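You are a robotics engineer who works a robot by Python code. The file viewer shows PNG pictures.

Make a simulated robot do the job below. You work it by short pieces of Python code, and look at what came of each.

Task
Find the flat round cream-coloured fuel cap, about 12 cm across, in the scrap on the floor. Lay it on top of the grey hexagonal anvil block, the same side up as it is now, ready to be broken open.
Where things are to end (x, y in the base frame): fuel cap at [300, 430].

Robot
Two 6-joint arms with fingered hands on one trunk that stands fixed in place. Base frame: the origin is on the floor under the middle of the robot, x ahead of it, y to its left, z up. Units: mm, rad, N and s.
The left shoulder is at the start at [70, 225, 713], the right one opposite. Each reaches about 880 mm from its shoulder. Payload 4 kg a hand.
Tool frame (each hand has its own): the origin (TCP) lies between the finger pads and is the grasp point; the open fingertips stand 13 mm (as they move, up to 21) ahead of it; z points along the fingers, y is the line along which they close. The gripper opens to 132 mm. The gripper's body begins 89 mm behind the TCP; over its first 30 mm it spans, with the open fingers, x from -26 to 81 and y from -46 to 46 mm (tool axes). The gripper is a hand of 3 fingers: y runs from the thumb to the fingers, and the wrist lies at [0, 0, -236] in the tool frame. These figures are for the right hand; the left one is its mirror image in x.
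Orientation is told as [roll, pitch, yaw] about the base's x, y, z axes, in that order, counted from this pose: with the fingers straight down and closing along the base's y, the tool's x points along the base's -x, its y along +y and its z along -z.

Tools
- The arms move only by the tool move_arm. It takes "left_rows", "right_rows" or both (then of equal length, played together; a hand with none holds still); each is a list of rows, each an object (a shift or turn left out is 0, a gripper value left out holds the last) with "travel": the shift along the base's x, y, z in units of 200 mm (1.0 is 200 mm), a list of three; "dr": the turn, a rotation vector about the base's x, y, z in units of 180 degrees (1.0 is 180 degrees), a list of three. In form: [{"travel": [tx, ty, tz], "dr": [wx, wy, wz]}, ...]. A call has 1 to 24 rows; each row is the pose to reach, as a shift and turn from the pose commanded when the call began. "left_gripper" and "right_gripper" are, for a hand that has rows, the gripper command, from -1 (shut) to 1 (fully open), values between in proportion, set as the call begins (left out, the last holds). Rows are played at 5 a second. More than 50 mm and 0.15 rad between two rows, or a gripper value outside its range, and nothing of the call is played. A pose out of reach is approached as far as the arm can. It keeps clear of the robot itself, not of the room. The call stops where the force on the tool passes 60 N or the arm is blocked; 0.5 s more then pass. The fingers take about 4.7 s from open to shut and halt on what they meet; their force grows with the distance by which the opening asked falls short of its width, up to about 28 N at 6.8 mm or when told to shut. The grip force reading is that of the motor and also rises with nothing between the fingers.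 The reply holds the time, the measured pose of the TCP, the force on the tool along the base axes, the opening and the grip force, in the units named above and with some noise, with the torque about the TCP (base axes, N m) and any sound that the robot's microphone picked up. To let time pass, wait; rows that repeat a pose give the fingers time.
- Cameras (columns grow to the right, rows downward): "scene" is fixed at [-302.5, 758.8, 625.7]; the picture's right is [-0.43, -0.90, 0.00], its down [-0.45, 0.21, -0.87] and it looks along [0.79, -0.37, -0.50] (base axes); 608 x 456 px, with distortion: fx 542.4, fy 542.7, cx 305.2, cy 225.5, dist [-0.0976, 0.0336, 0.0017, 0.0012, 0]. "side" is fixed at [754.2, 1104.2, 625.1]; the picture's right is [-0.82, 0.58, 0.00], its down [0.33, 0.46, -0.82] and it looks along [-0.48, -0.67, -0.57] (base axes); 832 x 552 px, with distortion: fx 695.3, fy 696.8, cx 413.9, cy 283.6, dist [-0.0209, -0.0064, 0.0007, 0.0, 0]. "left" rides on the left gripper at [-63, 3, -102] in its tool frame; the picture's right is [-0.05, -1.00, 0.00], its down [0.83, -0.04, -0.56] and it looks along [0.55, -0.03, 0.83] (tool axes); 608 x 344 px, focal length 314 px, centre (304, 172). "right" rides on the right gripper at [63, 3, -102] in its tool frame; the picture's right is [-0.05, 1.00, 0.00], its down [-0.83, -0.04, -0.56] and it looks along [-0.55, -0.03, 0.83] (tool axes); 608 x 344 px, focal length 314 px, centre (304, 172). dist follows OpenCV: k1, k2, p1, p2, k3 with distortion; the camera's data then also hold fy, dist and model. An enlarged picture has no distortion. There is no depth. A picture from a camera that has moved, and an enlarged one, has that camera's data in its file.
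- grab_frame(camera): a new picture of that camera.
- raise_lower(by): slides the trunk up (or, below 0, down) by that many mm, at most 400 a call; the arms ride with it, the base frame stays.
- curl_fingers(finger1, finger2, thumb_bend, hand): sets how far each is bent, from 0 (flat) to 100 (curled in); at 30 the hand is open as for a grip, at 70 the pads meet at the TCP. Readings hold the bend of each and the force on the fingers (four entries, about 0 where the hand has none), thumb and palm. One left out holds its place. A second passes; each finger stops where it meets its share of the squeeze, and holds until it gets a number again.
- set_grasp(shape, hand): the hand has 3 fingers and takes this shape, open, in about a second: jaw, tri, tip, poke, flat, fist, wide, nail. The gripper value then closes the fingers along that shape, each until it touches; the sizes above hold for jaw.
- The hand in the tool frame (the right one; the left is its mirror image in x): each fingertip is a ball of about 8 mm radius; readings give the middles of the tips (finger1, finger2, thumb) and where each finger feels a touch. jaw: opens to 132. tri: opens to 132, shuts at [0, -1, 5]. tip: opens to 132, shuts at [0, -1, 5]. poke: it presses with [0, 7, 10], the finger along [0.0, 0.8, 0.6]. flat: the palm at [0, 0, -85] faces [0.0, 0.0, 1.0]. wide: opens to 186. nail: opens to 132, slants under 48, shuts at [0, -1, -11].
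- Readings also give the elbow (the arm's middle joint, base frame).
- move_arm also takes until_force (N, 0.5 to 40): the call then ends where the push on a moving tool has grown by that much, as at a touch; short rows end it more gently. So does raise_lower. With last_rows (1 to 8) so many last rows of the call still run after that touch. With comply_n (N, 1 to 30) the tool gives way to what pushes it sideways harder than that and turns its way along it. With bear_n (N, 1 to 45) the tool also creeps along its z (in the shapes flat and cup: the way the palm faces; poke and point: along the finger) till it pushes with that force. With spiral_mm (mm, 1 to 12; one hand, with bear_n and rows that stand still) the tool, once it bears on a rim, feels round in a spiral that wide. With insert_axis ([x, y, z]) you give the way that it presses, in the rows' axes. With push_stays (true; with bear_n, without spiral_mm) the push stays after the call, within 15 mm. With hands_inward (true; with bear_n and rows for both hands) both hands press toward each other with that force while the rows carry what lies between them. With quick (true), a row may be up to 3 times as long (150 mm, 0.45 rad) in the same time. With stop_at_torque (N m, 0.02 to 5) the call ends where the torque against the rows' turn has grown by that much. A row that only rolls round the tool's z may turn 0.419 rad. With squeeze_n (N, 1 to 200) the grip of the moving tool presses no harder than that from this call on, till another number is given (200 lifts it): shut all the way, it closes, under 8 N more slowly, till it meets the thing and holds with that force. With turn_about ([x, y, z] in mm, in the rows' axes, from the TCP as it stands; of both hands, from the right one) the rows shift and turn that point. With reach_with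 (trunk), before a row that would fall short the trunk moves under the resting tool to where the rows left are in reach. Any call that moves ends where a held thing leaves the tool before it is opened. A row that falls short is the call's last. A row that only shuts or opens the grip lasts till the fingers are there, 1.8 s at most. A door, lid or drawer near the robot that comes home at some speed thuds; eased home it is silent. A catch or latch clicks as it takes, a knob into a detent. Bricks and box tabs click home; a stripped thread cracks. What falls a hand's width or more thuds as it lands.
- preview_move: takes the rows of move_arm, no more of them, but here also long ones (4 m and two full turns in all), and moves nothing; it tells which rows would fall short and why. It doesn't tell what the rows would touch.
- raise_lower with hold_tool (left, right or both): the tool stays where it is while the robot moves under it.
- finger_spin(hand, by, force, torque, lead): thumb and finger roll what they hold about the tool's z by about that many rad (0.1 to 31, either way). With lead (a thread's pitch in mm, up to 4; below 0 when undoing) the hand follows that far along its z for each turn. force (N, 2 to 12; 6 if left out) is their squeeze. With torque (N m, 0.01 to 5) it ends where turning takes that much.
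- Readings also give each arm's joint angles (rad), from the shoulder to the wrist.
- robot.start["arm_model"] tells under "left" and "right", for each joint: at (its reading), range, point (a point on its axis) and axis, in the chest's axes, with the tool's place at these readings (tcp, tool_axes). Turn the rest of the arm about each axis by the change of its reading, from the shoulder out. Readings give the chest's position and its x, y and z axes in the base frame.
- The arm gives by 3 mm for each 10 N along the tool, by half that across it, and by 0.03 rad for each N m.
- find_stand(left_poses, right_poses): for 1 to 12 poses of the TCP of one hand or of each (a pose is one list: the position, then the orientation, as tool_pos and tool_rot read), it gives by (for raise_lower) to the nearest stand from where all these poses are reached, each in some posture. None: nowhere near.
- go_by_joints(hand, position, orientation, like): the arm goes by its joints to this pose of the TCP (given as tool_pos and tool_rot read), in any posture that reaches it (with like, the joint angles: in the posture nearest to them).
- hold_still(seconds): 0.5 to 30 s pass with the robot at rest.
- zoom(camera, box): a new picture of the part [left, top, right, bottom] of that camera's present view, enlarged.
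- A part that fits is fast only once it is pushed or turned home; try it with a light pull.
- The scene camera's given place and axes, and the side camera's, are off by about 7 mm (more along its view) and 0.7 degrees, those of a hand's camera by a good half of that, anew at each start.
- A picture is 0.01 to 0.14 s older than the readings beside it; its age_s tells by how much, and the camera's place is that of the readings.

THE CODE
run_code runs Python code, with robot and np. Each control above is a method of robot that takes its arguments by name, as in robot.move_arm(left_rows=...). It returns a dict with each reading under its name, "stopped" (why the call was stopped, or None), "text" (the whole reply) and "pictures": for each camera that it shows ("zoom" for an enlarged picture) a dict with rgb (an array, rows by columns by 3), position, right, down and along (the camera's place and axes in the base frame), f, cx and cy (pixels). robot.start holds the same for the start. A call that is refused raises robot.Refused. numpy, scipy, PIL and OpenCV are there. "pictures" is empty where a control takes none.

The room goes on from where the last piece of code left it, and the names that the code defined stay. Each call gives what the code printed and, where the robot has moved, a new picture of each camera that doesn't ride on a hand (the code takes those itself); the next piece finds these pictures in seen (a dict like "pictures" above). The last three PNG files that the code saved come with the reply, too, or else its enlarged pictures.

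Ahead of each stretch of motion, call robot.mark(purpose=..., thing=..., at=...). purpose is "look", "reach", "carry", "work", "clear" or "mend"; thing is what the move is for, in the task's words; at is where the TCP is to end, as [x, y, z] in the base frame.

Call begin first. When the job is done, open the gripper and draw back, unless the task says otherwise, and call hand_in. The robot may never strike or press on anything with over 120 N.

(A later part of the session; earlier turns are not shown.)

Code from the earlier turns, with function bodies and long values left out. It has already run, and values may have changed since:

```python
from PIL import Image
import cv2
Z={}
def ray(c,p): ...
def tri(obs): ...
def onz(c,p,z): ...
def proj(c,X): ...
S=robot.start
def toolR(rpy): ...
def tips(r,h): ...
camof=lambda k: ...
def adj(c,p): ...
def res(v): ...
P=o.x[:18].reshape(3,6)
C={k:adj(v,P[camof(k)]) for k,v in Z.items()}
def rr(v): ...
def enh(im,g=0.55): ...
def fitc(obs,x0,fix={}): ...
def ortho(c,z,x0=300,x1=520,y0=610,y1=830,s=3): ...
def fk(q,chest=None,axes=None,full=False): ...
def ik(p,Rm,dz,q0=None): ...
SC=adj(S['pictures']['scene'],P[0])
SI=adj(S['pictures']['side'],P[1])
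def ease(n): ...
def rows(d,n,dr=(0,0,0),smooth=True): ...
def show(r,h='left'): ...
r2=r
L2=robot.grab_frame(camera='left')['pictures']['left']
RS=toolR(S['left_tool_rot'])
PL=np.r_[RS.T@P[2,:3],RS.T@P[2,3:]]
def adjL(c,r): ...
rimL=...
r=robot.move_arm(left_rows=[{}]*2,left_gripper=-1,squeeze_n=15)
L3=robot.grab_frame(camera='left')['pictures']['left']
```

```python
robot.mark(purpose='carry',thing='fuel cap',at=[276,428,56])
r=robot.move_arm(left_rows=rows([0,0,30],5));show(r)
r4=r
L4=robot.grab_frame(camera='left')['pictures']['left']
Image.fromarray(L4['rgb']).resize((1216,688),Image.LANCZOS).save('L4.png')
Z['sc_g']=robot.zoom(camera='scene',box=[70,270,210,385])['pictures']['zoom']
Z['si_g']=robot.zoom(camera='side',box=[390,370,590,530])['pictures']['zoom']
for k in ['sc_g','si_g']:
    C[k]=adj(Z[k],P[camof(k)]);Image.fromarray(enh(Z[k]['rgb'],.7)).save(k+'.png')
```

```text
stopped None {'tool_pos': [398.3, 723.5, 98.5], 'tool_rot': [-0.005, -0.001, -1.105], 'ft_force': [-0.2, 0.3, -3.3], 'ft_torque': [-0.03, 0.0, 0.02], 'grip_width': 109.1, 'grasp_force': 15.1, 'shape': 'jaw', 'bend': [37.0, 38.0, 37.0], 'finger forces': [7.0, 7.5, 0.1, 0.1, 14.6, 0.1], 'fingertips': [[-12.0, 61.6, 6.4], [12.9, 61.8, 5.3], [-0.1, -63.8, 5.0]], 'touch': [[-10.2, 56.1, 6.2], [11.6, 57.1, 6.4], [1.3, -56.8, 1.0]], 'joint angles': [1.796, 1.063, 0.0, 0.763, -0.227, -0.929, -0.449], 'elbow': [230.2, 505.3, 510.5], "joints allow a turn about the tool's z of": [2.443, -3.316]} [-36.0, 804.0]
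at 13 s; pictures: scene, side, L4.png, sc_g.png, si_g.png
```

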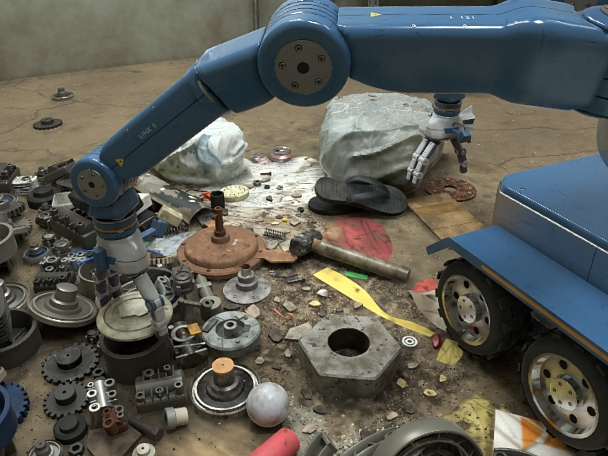

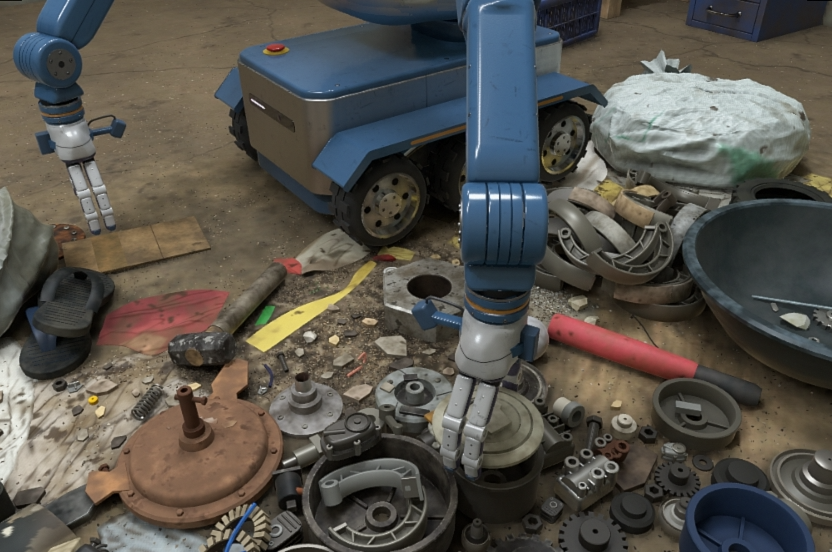

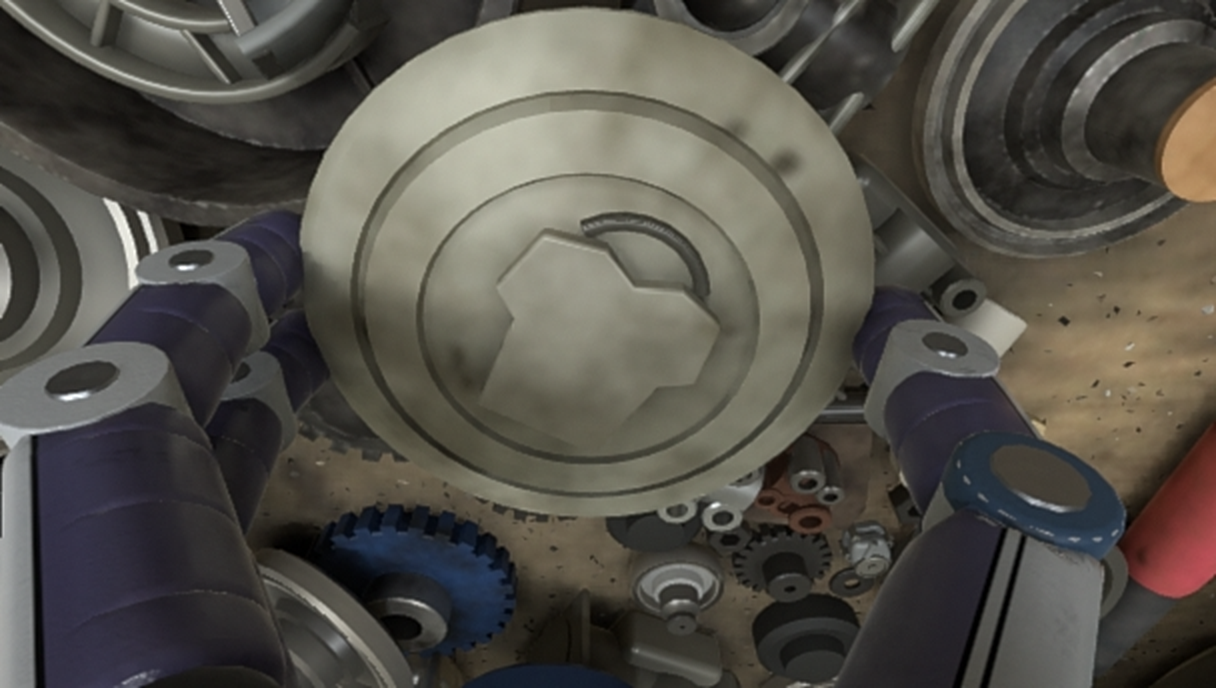

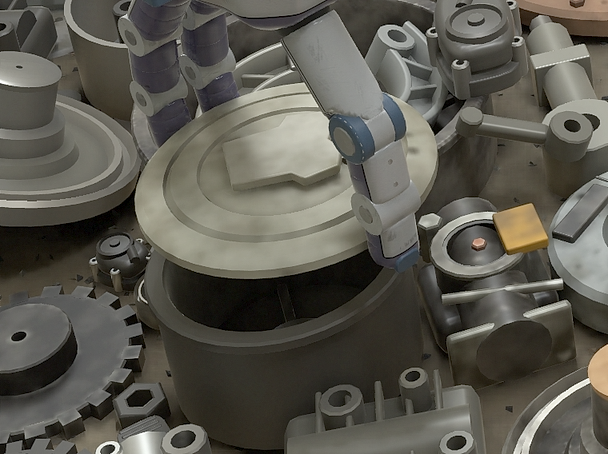

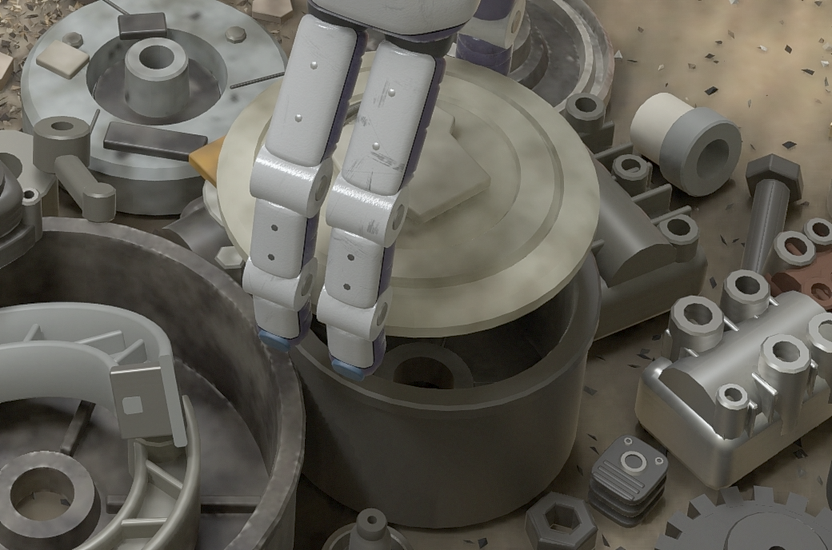

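```python
qn=np.array(r4['left_joint angles']);print(fk(qn,r4['chest position'])[0],r4['left_tool_pos'])
goal=np.array([276,428,85.])
for up in (90,110,130,150,170,210):
    dz=-210+up;ch=np.array(S['chest position'])+[0,0,dz]
    best=[]
    for seed in ([1.6,.8,0,1.8,0,.25,-.5],[1.8,1,0,1.9,-2.4,-.3,2],[1.3,.6,0,1.5,2.4,-.25,-2.5]):
        q,e=ik(goal,toolR([0,0,-1.1]),dz,seed);q2,e2=ik(goal-[0,0,30],toolR([0,0,-1.1]),dz,q)
        path=[fk(qn+(q-qn)*s,ch) for s in np.linspace(0,1,11)]
        print(up,q,e,q2[4:6],e2,'tilt',round(max(np.degrees(np.arccos(min(1,-b[2,2]))) for a,b in path),1),'mid',path[5][0].round())
print('hub top',tri([(SC,(222,365)),(SI,(508,357))]),'ball',tri([(SC,(268,404)),(SI,(525,338))]))
```

```text
[391.61809613 723.95738763 106.5696237 ] [398.3, 723.5, 98.5]
90 [ 1.993  1.217  0.     2.002  0.991  0.478 -1.65 ] 0.0 [0.707 0.29 ] 0.0 tilt 22.6 mid [431. 585. 110.]
90 [ 1.993  1.216  0.     2.002 -2.152 -0.478  1.493] 0.0 [-2.435 -0.29 ] 0.0 tilt 20.1 mid [270. 637. 106.]
90 [ 1.993  1.217  0.     2.002  0.991  0.478 -1.65 ] 0.0 [0.707 0.29 ] 0.0 tilt 22.6 mid [431. 585. 110.]
110 [ 1.853  1.055  0.     1.946  0.823  0.337 -1.361] 0.0 [0.419 0.23 ] 0.0 tilt 17.9 mid [423. 567. 116.]
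110 [ 1.853  1.055  0.     1.947 -2.32  -0.337  1.782] 0.0 [-2.723 -0.23 ] 0.0 tilt 22.8 mid [291. 657. 123.]
110 [ 1.853  1.055  0.     1.946  0.823  0.337 -1.361] 0.0 [0.419 0.23 ] 0.0 tilt 17.9 mid [423. 567. 116.]
130 [ 1.741  0.939  0.     1.887  0.572  0.255 -1.018] 0.0 [0.095 0.204] 0.0 tilt 12.8 mid [410. 561. 123.]
130 [ 1.741  0.939  0.     1.888 -2.571 -0.255  2.124] 0.0 [-2.862 -0.185] 5.9 tilt 26.9 mid [308. 677. 143.]
130 [ 1.741  0.939  0.     1.887  0.572  0.255 -1.018] 0.0 [0.095 0.204] 0.0 tilt 12.8 mid [410. 561. 123.]
150 [ 1.643  0.847  0.     1.825  0.258  0.213 -0.626] 0.0 [-0.199  0.201] 0.0 tilt 7.3 mid [395. 566. 132.]
150 [ 1.645  0.847  0.     1.825 -2.862 -0.211  2.494] 0.7 [-2.862 -0.144] 15.0 tilt 31.6 mid [326. 698. 165.]
150 [ 1.595  0.85   0.     1.729  2.627 -0.086 -3.002] 21.8 [ 2.731 -0.178] 6.6 tilt 34.6 mid [498. 554. 171.]
170 [ 1.554  0.769  0.     1.759 -0.059  0.2   -0.241] 0.0 [-0.43   0.209] 0.0 tilt 1.9 mid [384. 577. 143.]
170 [ 1.577  0.756  0.     1.754 -2.862 -0.163  2.582] 10.7 [-2.862 -0.114] 22.3 tilt 32.7 mid [345. 700. 185.]
170 [ 1.531  0.778  0.     1.711  2.696 -0.152 -3.002] 11.6 [ 2.712 -0.21 ] 0.0 tilt 35.0 mid [503. 540. 185.]
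210 [ 1.392  0.645  0.     1.615 -0.523  0.215  0.347] 0.0 [-0.745  0.231] 0.0 tilt 7.3 mid [377. 606. 172.]
210 [ 1.392  0.645  0.     1.615 -0.523  0.215  0.347] 0.0 [-0.745  0.231] 0.0 tilt 7.3 mid [377. 606. 172.]
210 [ 1.392  0.645  0.     1.615  2.618 -0.215 -2.795] 0.0 [ 2.396 -0.232] 0.0 tilt 32.5 mid [501. 522. 207.]
hub top (array([276.7, 624.6,  57.4]), [0.6, 0.6]) ball (array([205.4, 582. ,  26.8]), [0.2, 0.2])
at 13 s; pictures: none, as the robot has not moved
```

```python
robot.mark(purpose='carry',thing='fuel cap',at=[276,428,58])
r=robot.raise_lower(by=170);show(r)
assert r['stopped'] is None and r['left_finger forces'][4]>8
Z['sc_u']=robot.zoom(camera='scene',box=[40,150,180,255])['pictures']['zoom']
Image.fromarray(enh(Z['sc_u']['rgb'],.7)).save('sc_u.png')
r=robot.go_by_joints(hand='left',position=[276,428,88],orientation=[0,0,-1.1],like=[1.554,0.769,0,1.759,-0.059,0.2,-0.241]);show(r)
r5=r
L5=robot.grab_frame(camera='left')['pictures']['left']
Image.fromarray(L5['rgb']).resize((1216,688),Image.LANCZOS).save('L5.png')
Z['si_a']=robot.zoom(camera='side',box=[335,215,515,355])['pictures']['zoom']
Image.fromarray(enh(Z['si_a']['rgb'],.7)).save('si_a.png')
```

```text
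stopped None {'tool_pos': [397.9, 723.6, 268.0], 'tool_rot': [-0.007, -0.004, -1.106], 'ft_force': [-0.5, 0.1, -3.3], 'ft_torque': [-0.01, -0.01, -0.03], 'grip_width': 109.1, 'grasp_force': 14.7, 'shape': 'jaw', 'bend': [37.0, 38.0, 37.0], 'finger forces': [7.0, 7.6, 0.0, 0.0, 14.6, 0.1], 'fingertips': [[-12.0, 61.6, 6.4], [12.9, 61.8, 5.3], [-0.1, -63.8, 5.0]], 'touch': [[-9.7, 55.9, 6.1], [11.1, 55.6, 6.0], [1.4, -56.5, 1.3]], 'joint angles': [1.812, 1.072, 0.0, 0.78, -0.246, -0.92, -0.443], 'elbow': [225.9, 509.9, 681.0]} [-206.0, 634.0]
stopped None {'tool_pos': [276.3, 426.9, 87.1], 'tool_rot': [0.0, -0.002, -1.1], 'ft_force': [-0.2, 1.0, -2.4], 'ft_torque': [-0.01, 0.03, -0.02], 'grip_width': 109.1, 'grasp_force': 15.0, 'shape': 'jaw', 'bend': [37.0, 37.0, 37.0], 'finger forces': [7.0, 7.6, 0.1, 0.1, 14.6, 0.1], 'fingertips': [[-12.0, 61.6, 6.4], [12.9, 61.8, 5.3], [-1.1, -63.2, 4.6]], 'touch': [[-11.2, 56.2, 5.8], [11.0, 55.9, 5.6], [1.4, -56.2, 1.3]], 'joint angles': [1.59, 0.815, 0.0, 1.798, -0.014, 0.225, -0.332], 'elbow': [291.4, 457.4, 646.9]} [-206.0, 634.0]
at 18 s; pictures: scene, side, sc_u.png, L5.png, si_a.png
```

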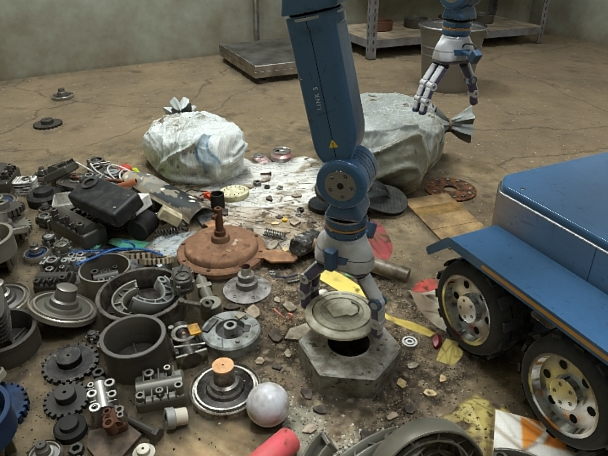

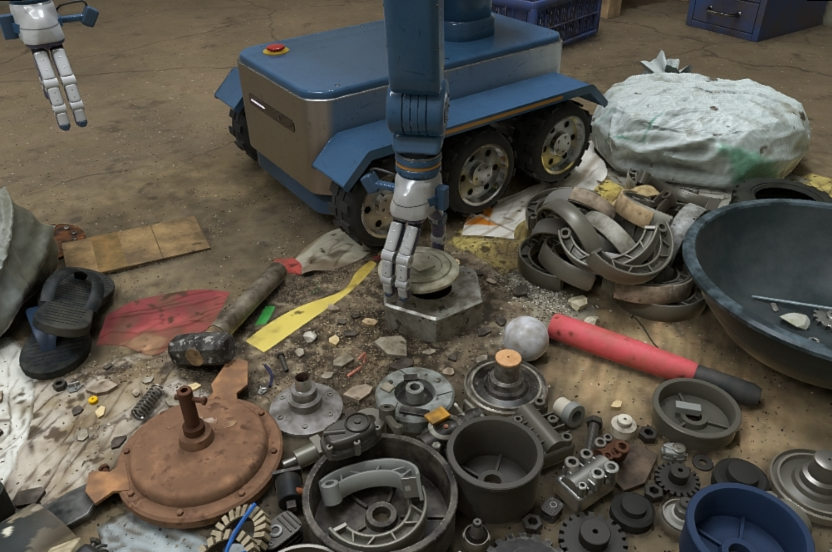

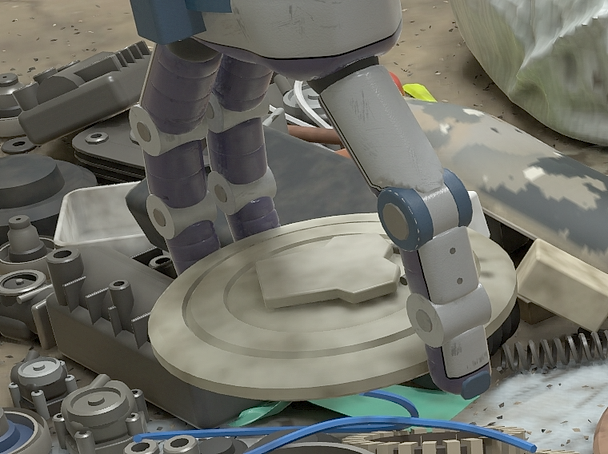

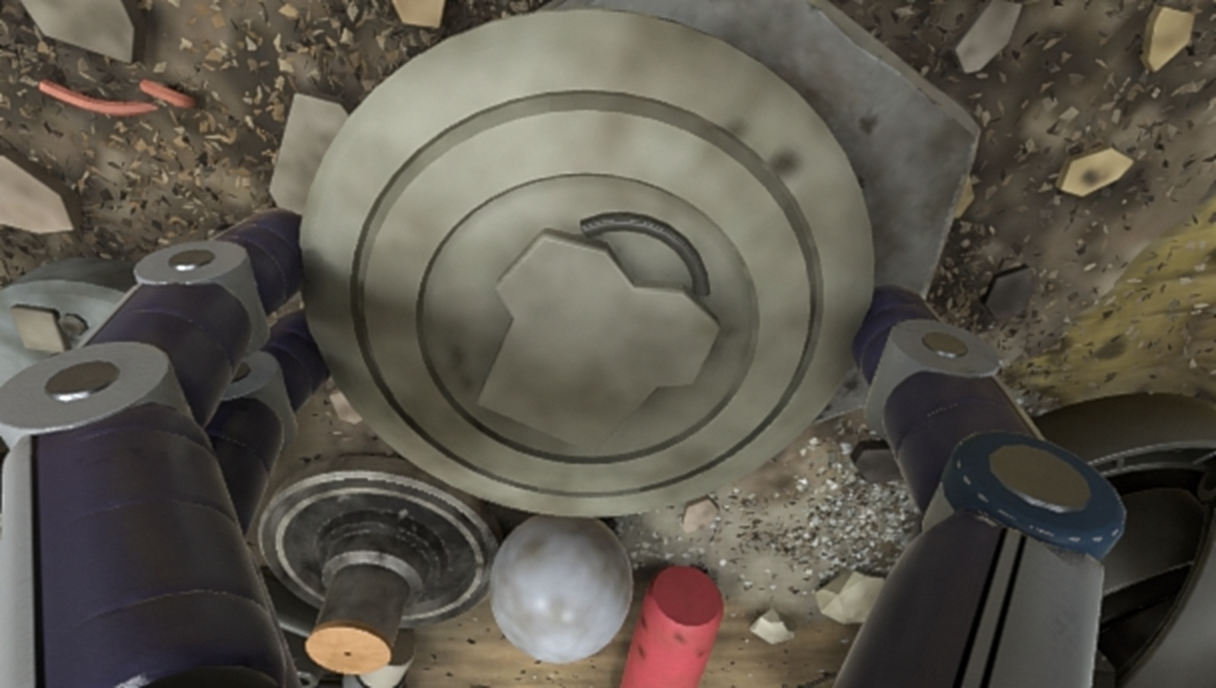

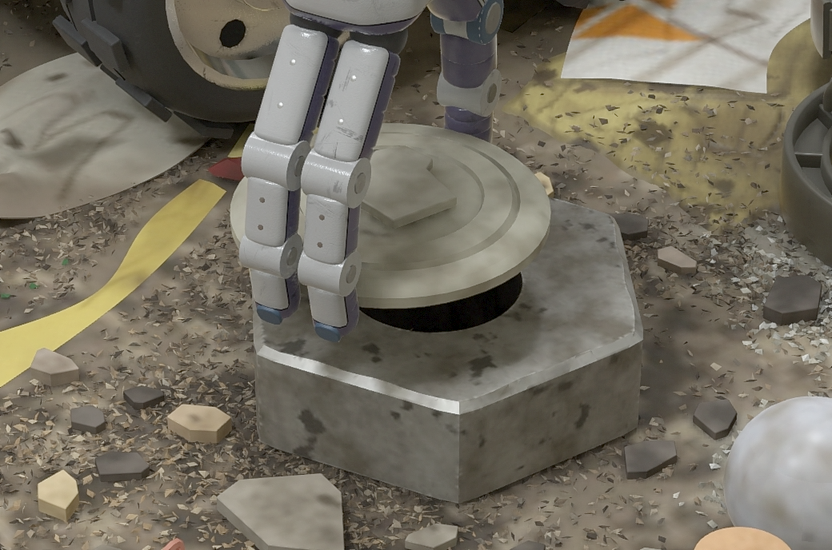

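```python
robot.mark(purpose='carry',thing='fuel cap',at=[277,428,57])
rw=[{'travel':[1.0/200*min(1,d/24),0.7/200*min(1,d/24),-d/200]} for d in (4,9,14,19,23,26,28,30,31.5,33,34.5)]
r=robot.move_arm(left_rows=rw,until_force=3.5);print(r['text'])
r6=r
L6=robot.grab_frame(camera='left')['pictures']['left']
Image.fromarray(L6['rgb']).resize((1216,688),Image.LANCZOS).save('L6.png')
Z['si_a']=robot.zoom(camera='side',box=[350,235,510,350])['pictures']['zoom']
Z['sc_a']=robot.zoom(camera='scene',box=[285,290,415,405])['pictures']['zoom']
for k in ['sc_a','si_a']:
    C[k]=adj(Z[k],P[camof(k)]);Image.fromarray(enh(Z[k]['rgb'],.7)).save(k+'.png')
```

```text
time: 20.1
left_tool_pos: [276.2, 429.2, 64.4]
left_tool_rot: [-0.002, -0.004, -1.102]
left_ft_force: [0.2, 0.0, -2.3]
left_ft_torque: [0.01, 0.0, -0.04]
left_grip_width: 108.8
left_grasp_force: 14.9
left_shape: jaw
left_bend: [38.0, 38.0, 37.0]
left_finger forces: [6.6, 7.5, 0.0, 0.1, 13.9, 0.0]
left_fingertips: [[-12.0, 61.6, 6.4], [12.3, 61.3, 5.6], [0.0, -63.6, 5.0]]
left_touch: [[-9.5, 56.2, 5.7], [10.6, 56.2, 5.5], [1.4, -56.7, 0.7]]
left_joint angles: [1.491, 0.73, 0.0, 1.712, -0.316, 0.223, 0.049]
left_elbow: [306.7, 440.8, 623.9]
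right_tool_pos: [614.8, -15.7, 270.4]
right_tool_rot: [0.0, -0.003, -0.001]
right_ft_force: [-0.3, 0.2, 0.2]
right_ft_torque: [-0.01, 0.05, 0.03]
right_grip_width: 131.8
right_grasp_force: 0.1
right_shape: jaw
right_bend: [30.0, 30.0, 30.0]
right_finger forces: [0.0, 0.0, 0.0, 0.0, 0.1, 0.0]
right_fingertips: [[12.8, 73.3, 4.9], [-11.1, 75.2, 4.4], [0.0, -75.6, 4.3]]
right_joint angles: [1.812, -0.41, 0.0, 0.976, 0.12, -0.799, -1.251]
right_elbow: [363.7, -96.3, 715.8]
left joints allow a turn about the tool's z of: [3.142, -2.967]
trunk travel left (down, up): [-206.0, 634.0]
chest position: [12.7, 0.1, 672.0]
chest axes: [[0.9998, -0.0001, -0.0192], [0.0001, 1.0, -0.0003], [0.0192, 0.0003, 0.9998]]
stopped in row 7 (left hand): the force on the tool changed by as much as was asked; the commanded pose now lies on the row's line, as far along as the tool got
at 20 s; pictures: scene, side, L6.png, sc_a.png, si_a.png
```

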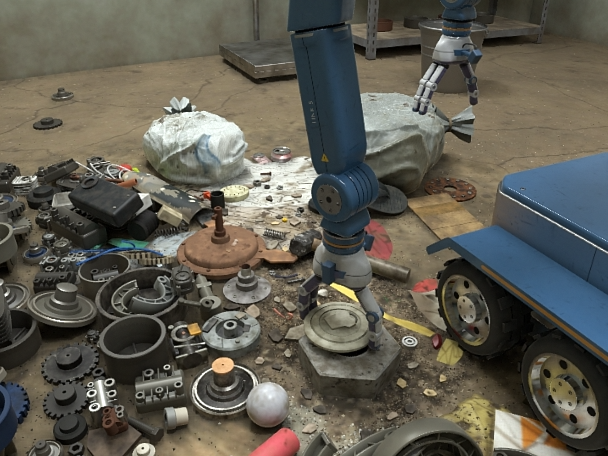

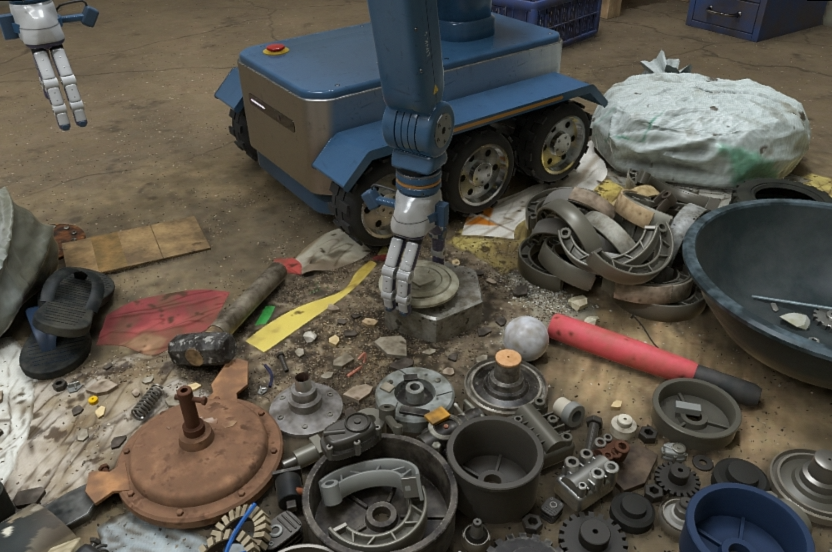

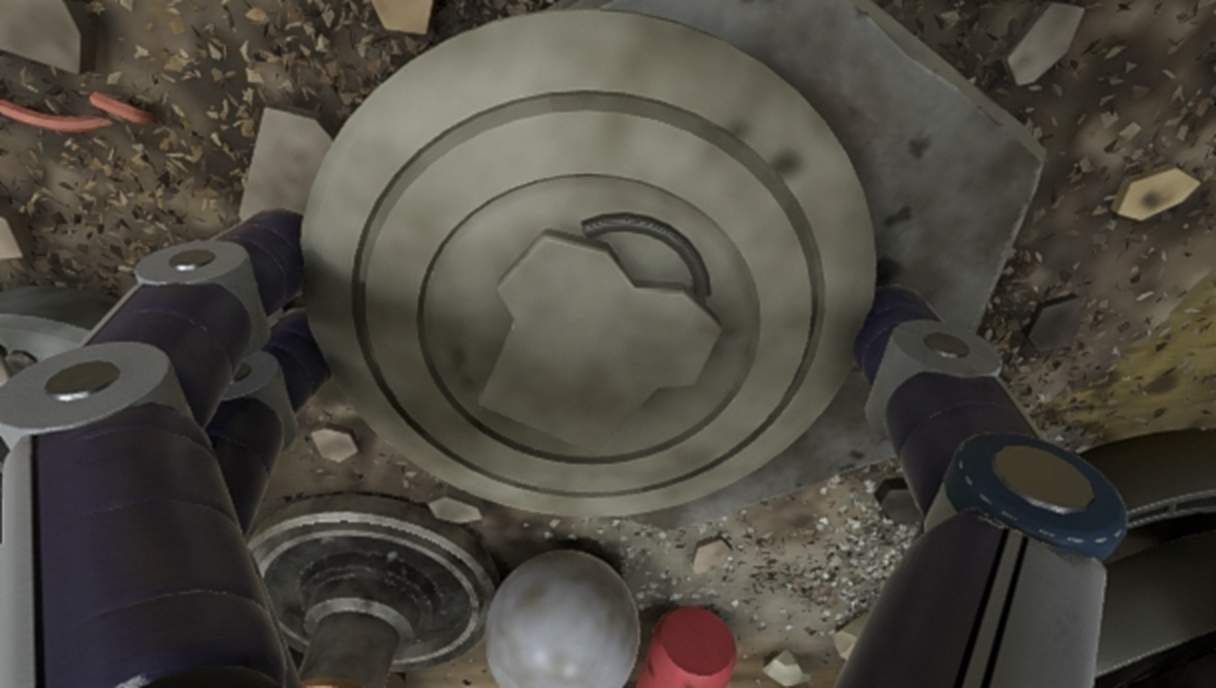

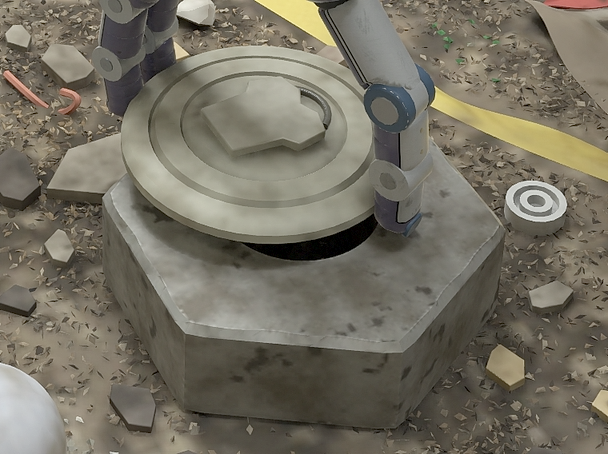

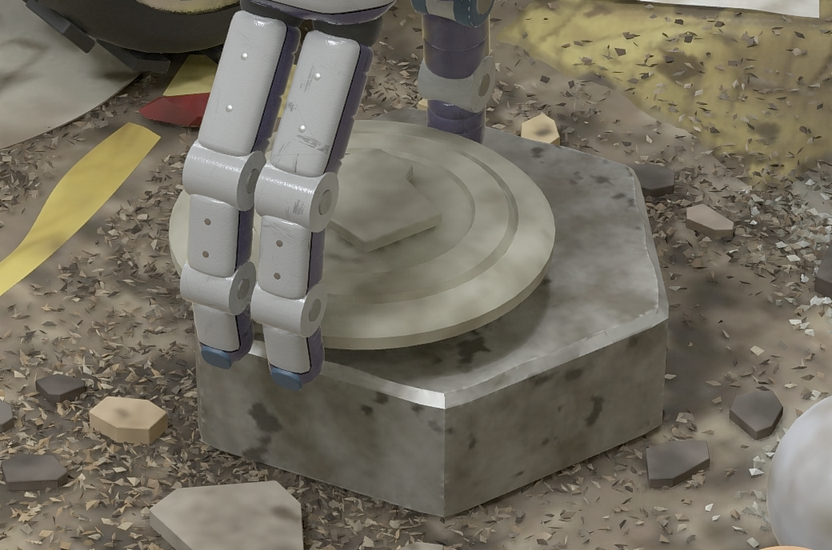

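```python
r=robot.hold_still(seconds=0.6);show(r)
Z['sc_b']=robot.zoom(camera='scene',box=[325,315,405,375])['pictures']['zoom']
Z['l_b']=robot.zoom(camera='left',box=[390,100,520,200])['pictures']['zoom']
Z['si_b']=robot.zoom(camera='side',box=[375,270,475,335])['pictures']['zoom']
for k in ['sc_b','l_b','si_b']:
    im=Image.fromarray(enh(Z[k]['rgb'],.7));im.resize((im.width*3//2,im.height*3//2),Image.LANCZOS).save(k+'.png')
C['L5']=adjL(L5,r5);C['L6']=adjL(L6,r6)
print(tri([(C['L5'],(980/2,135/2)),(C['L6'],(1044/2,158/2)),(C['sc_anv'],(407,327))]))
print(proj(C['sc_a'],tips(r6,'left')),proj(C['si_a'],tips(r6,'left')))
print(fitc([('sc_a',1,[(122,137),(140,180),(200,220),(270,236),(330,226),(365,205),(240,46),(180,57),(140,90),(310,56)]),('si_a',1,[(555,228),(530,280),(470,320),(400,336),(340,338),(169,232),(520,165),(430,128),(370,121)])],[276,429,62,58]))
```

```text
stopped None {'tool_pos': [276.9, 430.3, 64.4], 'tool_rot': [0.0, -0.004, -1.102], 'ft_force': [0.0, 0.2, -3.9], 'mean force': [0.05, -0.22, -2.64], 'ft_torque': [0.0, -0.01, 0.01], 'grip_width': 108.8, 'grasp_force': 14.4, 'shape': 'jaw', 'bend': [38.0, 38.0, 37.0], 'finger forces': [6.6, 7.4, 0.0, 0.1, 13.8, 0.0], 'fingertips': [[-12.0, 61.6, 6.4], [12.3, 61.3, 5.6], [0.0, -63.6, 5.0]], 'touch': [[-9.9, 56.0, 5.5], [10.7, 56.5, 6.8], [1.8, -57.2, 1.5]], 'joint angles': [1.492, 0.733, 0.0, 1.71, -0.316, 0.222, 0.047], 'elbow': [307.3, 440.2, 624.6]} [-206.0, 634.0]
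(array([192. , 372.3,   8.9]), [16.1, 18.0, 34.1])
[[160.71297728  73.1626998 ]
 [126.31876938 100.96816478]
 [396.34123726 209.52667066]] [[225.13957475 335.86213694]
 [299.31717403 356.41134864]
 [453.65260579 133.86182619]]
(array([276.5, 430.1,  64.3,  57.7]), array([-1. , -1.2, -1. ,  1.3,  0.7, -1.2,  0.6,  2. , -0.9, -1.4,  0.4,
       -0.2,  0.6,  0.3,  0.4, -0. ,  0.9, -0.2, -0.1]))
at 21 s; pictures: scene, side, sc_b.png, l_b.png, si_b.png
```

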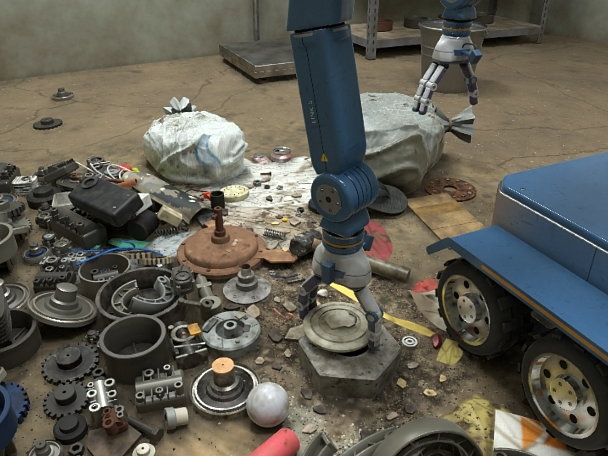

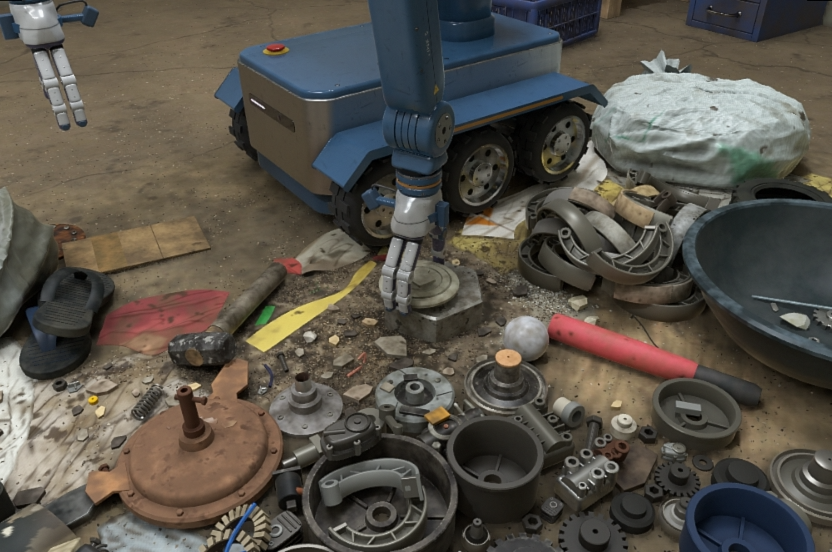

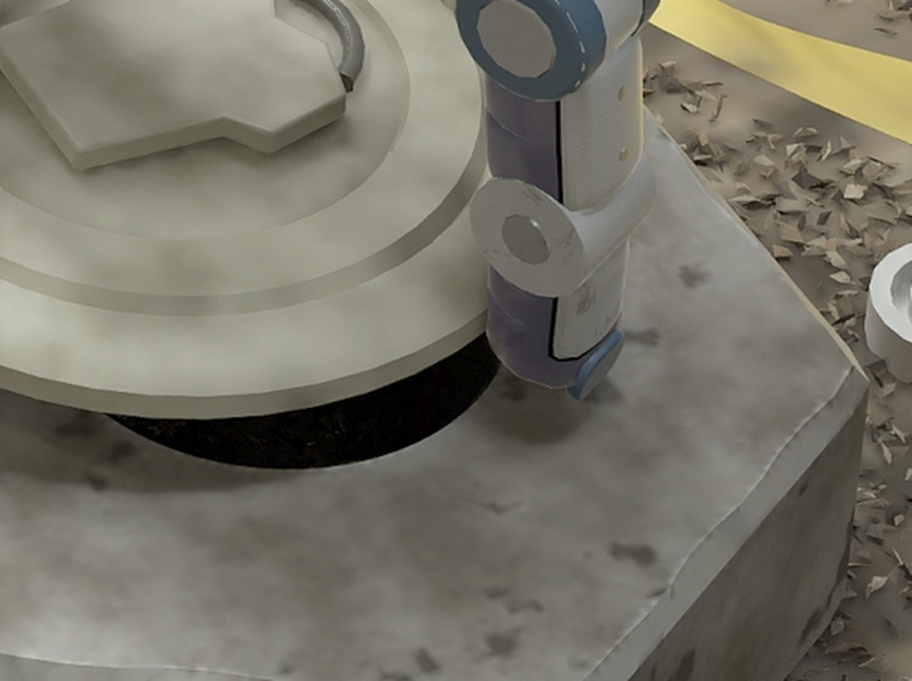

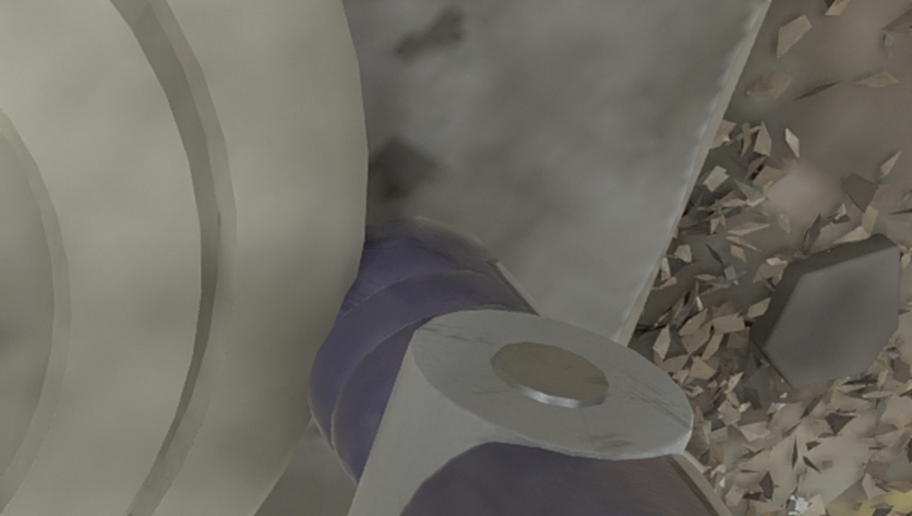

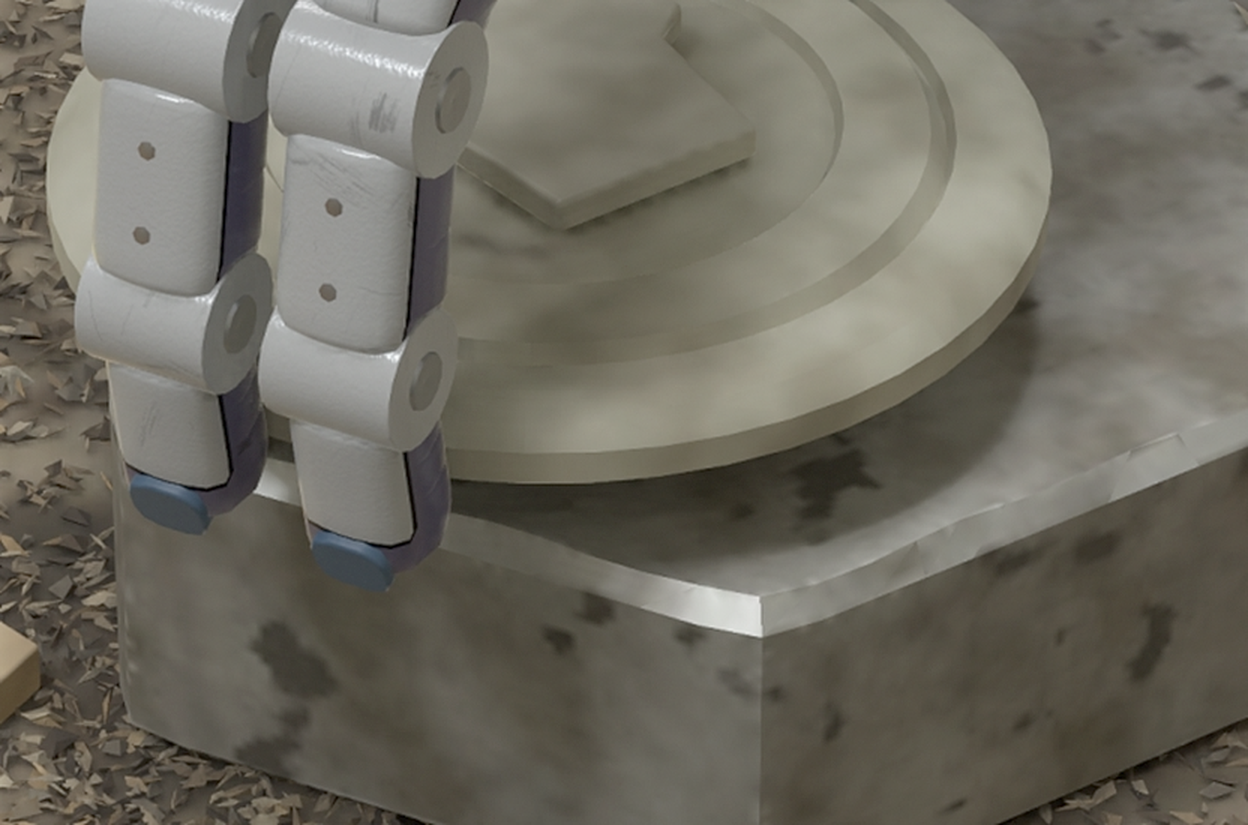

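```python
print('hole',fitc([('sc_anv',1,[(211,168),(297,113),(384,178),(300,232),(235,210),(360,213)]),('si_anv',1,[(274,208),(388,145),(501,208),(388,273),(310,255),(470,252)])],[251,425,45,30]))
robot.mark(purpose='carry',thing='fuel cap',at=[297,430,63])
way=[(1,3),(5,5),(11,6),(17,5),(20,3),(20.5,1.5),(20.5,0),(20.5,-1),(20.5,-2),(20.5,-3),(20.5,-4.5),(20.5,-6),(20.5,-7.5),(20.5,-9)]
r=robot.move_arm(left_rows=[{'travel':[a/200,0,b/200]} for a,b in way],until_force=5);print(r['text'])
r7=r
L7=robot.grab_frame(camera='left')['pictures']['left']
Image.fromarray(L7['rgb']).resize((1216,688),Image.LANCZOS).save('L7.png')
Z['si_a']=robot.zoom(camera='side',box=[340,235,500,350])['pictures']['zoom']
Z['sc_a']=robot.zoom(camera='scene',box=[285,285,415,385])['pictures']['zoom']
for k in ['sc_a','si_a']:
    C[k]=adj(Z[k],P[camof(k)]);Image.fromarray(enh(Z[k]['rgb'],.7)).save(k+'.png')
```

```text
hole (array([253.9, 425.2,  44.6,  33.3]), array([-0.3,  0.4,  0.6,  0.4, -0.3, -0.7, -0.2, -0.5,  0.5,  0.2, -0.1,
       -0. ]))
time: 23.5
left_tool_pos: [297.8, 428.6, 65.5]
left_tool_rot: [-0.002, -0.004, -1.102]
left_ft_force: [-0.4, 0.3, -0.8]
left_ft_torque: [0.0, 0.03, -0.01]
left_grip_width: 108.8
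left_grasp_force: 15.1
left_shape: jaw
left_bend: [38.0, 38.0, 37.0]
left_finger forces: [6.6, 7.3, 0.1, 0.0, 14.0, 0.1]
left_fingertips: [[-12.0, 61.6, 6.4], [12.3, 61.3, 5.6], [0.0, -63.6, 5.0]]
left_touch: [[-10.2, 56.0, 6.4], [10.7, 56.0, 6.5], [0.7, -56.3, 0.8]]
left_joint angles: [1.499, 0.691, 0.0, 1.67, -0.351, 0.176, 0.124]
left_elbow: [317.0, 430.2, 627.1]
right_tool_pos: [614.7, -15.7, 270.4]
right_tool_rot: [0.0, -0.003, -0.001]
right_ft_force: [0.2, 0.5, 0.0]
right_ft_torque: [-0.02, 0.02, -0.01]
right_grip_width: 131.8
right_grasp_force: 0.0
right_shape: jaw
right_bend: [30.0, 30.0, 30.0]
right_finger forces: [0.0, 0.1, 0.1, 0.0, 0.1, 0.0]
right_fingertips: [[12.8, 73.3, 4.9], [-11.1, 75.2, 4.4], [0.0, -75.6, 4.3]]
right_joint angles: [1.812, -0.41, 0.0, 0.976, 0.12, -0.799, -1.251]
right_elbow: [363.7, -96.3, 715.8]
left joints allow a turn about the tool's z of: [3.142, -2.793]
trunk travel left (down, up): [-206.0, 634.0]
chest position: [12.7, 0.0, 672.1]
chest axes: [[0.9998, -0.0001, -0.0192], [0.0001, 1.0, -0.0001], [0.0192, 0.0001, 0.9998]]
stopped in row 11 (left hand): the force on the tool changed by as much as was asked; the commanded pose now lies on the row's line, as far along as the tool got
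at 24 s; pictures: scene, side, L7.png, sc_a.png, si_a.png
```

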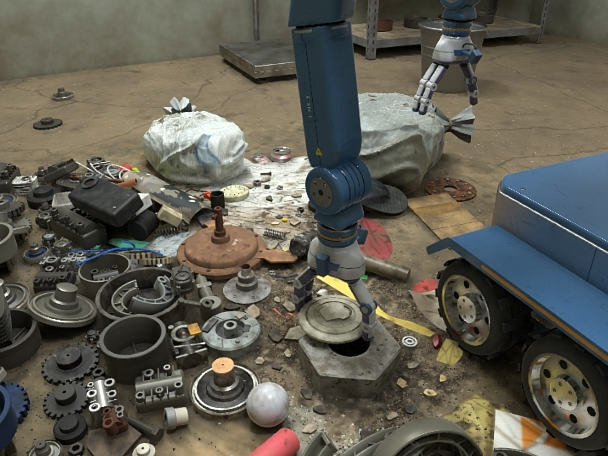

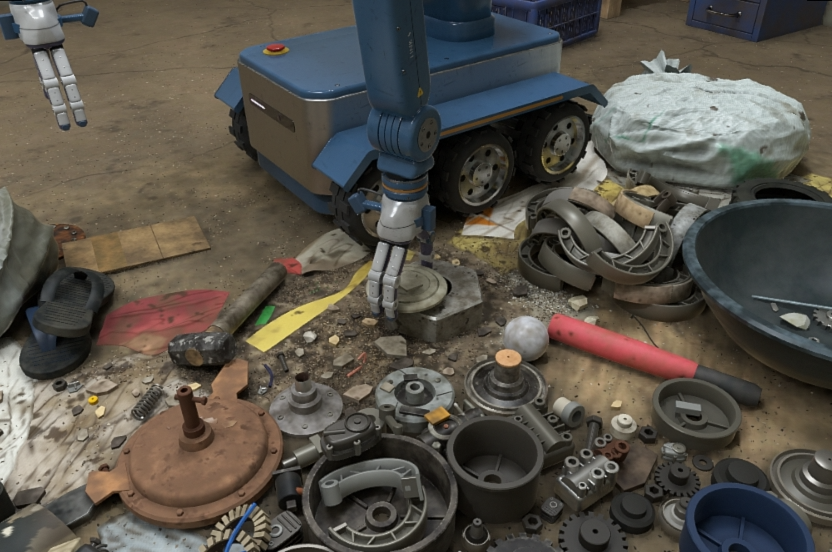

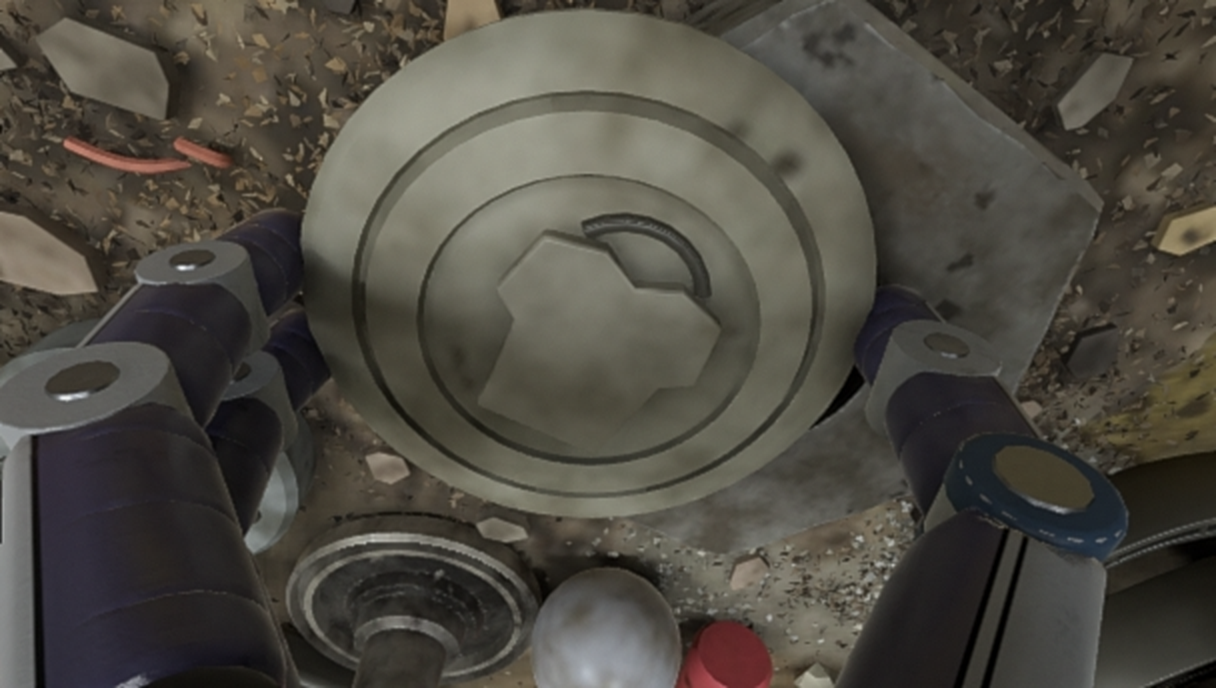

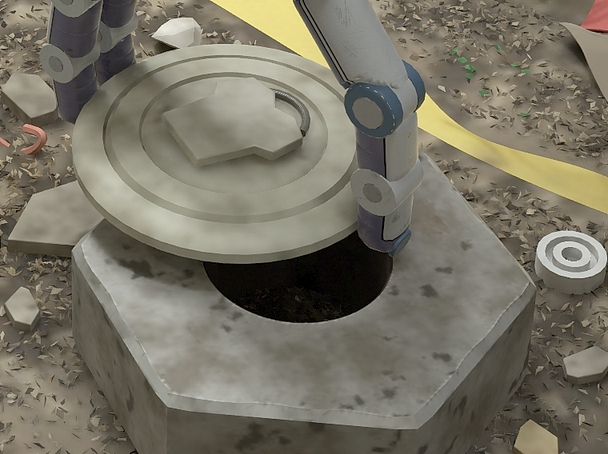

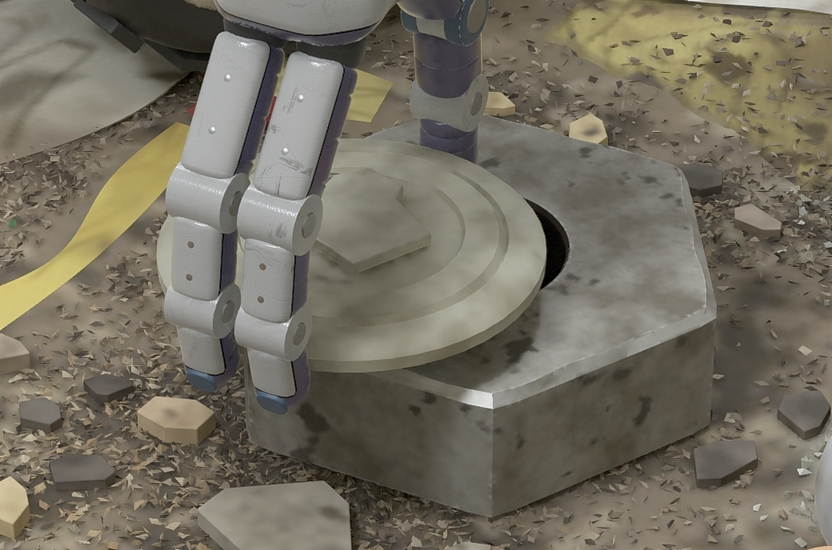

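```python
robot.mark(purpose='clear',thing='fuel cap',at=[298,429,175])
r=robot.move_arm(left_rows=[{}],left_gripper=1);show(r)
L8=robot.grab_frame(camera='left')['pictures']['left']
Image.fromarray(L8['rgb']).resize((1216,688),Image.LANCZOS).save('L8.png')
a=cv2.cvtColor(L7['rgb'],cv2.COLOR_RGB2GRAY);b=cv2.cvtColor(L8['rgb'],cv2.COLOR_RGB2GRAY)
m=cv2.minMaxLoc(cv2.matchTemplate(b,a[70:240,200:390],cv2.TM_CCOEFF_NORMED));print(m)
up=rows([0,0,110],7)
pv=robot.preview_move(left_rows=up)['text'];print(pv)
assert r['left_grip_width']>128 and max(r['left_finger forces'])<0.6 and abs(m[3][0]-200)<10 and abs(m[3][1]-70)<10 and 'every row' in pv
r=robot.move_arm(left_rows=up);print(r['text'])
r9=r
Z['si_a']=robot.zoom(camera='side',box=[340,235,500,350])['pictures']['zoom']
Z['sc_a']=robot.zoom(camera='scene',box=[285,285,415,405])['pictures']['zoom']
for k in ['sc_a','si_a']:
    C[k]=adj(Z[k],P[camof(k)]);Image.fromarray(enh(Z[k]['rgb'],.7)).save(k+'.png')
```

```text
stopped None {'tool_pos': [298.1, 428.7, 65.7], 'tool_rot': [0.0, -0.004, -1.102], 'ft_force': [0.1, -0.2, -0.3], 'mean force': [0.04, 0.29, -0.43], 'ft_torque': [0.0, 0.02, -0.05], 'grip_width': 132.1, 'grasp_force': 0.1, 'shape': 'jaw', 'bend': [30.0, 29.0, 30.0], 'finger forces': [0.0, 0.0, 0.0, 0.0, 0.1, 0.1], 'fingertips': [[-12.0, 74.1, 4.9], [11.7, 73.3, 5.2], [0.3, -74.5, 3.5]], 'joint angles': [1.499, 0.691, 0.0, 1.672, -0.347, 0.18, 0.12], 'elbow': [316.6, 432.0, 624.5], "joints allow a turn about the tool's z of": [3.142, -2.793]} [-206.0, 634.0]
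(-0.18807384371757507, 0.9916788935661316, (350, 0), (201, 70))
every row is in reach
left fingertips at the last pose, as now bent (base frame): [[369.0, 452.0, 169.0], [358.0, 473.0, 169.0], [231.0, 395.0, 170.0]]
time: 26.4
left_tool_pos: [297.5, 428.6, 174.8]
left_tool_rot: [-0.003, -0.002, -1.099]
left_ft_force: [-0.4, 0.5, 0.5]
left_ft_torque: [0.0, 0.02, -0.01]
left_grip_width: 132.1
left_grasp_force: 0.1
left_shape: jaw
left_bend: [30.0, 29.0, 29.0]
left_finger forces: [0.0, 0.1, 0.0, 0.0, 0.0, 0.0]
left_fingertips: [[-12.0, 74.1, 4.9], [11.7, 73.3, 5.2], [0.3, -74.5, 3.5]]
left_joint angles: [2.08, 1.25, 0.0, 2.007, 1.087, 0.531, -1.761]
left_elbow: [173.2, 529.2, 695.8]
right_tool_pos: [614.8, -15.8, 270.5]
right_tool_rot: [0.0, -0.003, -0.001]
right_ft_force: [-0.6, -0.4, 0.6]
right_ft_torque: [0.02, 0.0, -0.02]
right_grip_width: 131.8
right_grasp_force: 0.0
right_shape: jaw
right_bend: [30.0, 30.0, 30.0]
right_finger forces: [0.0, 0.1, 0.0, 0.1, 0.0, 0.1]
right_fingertips: [[12.8, 73.3, 4.9], [-11.1, 75.2, 4.4], [0.0, -75.6, 4.3]]
right_joint angles: [1.812, -0.41, 0.0, 0.976, 0.12, -0.799, -1.251]
right_elbow: [363.7, -96.3, 715.8]
left joints allow a turn about the tool's z of: [1.222, -4.712]
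trunk travel left (down, up): [-206.0, 634.0]
chest position: [12.6, -0.1, 672.1]
chest axes: [[0.9998, 0.0, -0.0191], [0.0, 1.0, 0.0], [0.0191, 0.0, 0.9998]]
at 26 s; pictures: scene, side, L8.png, sc_a.png, si_a.png
```

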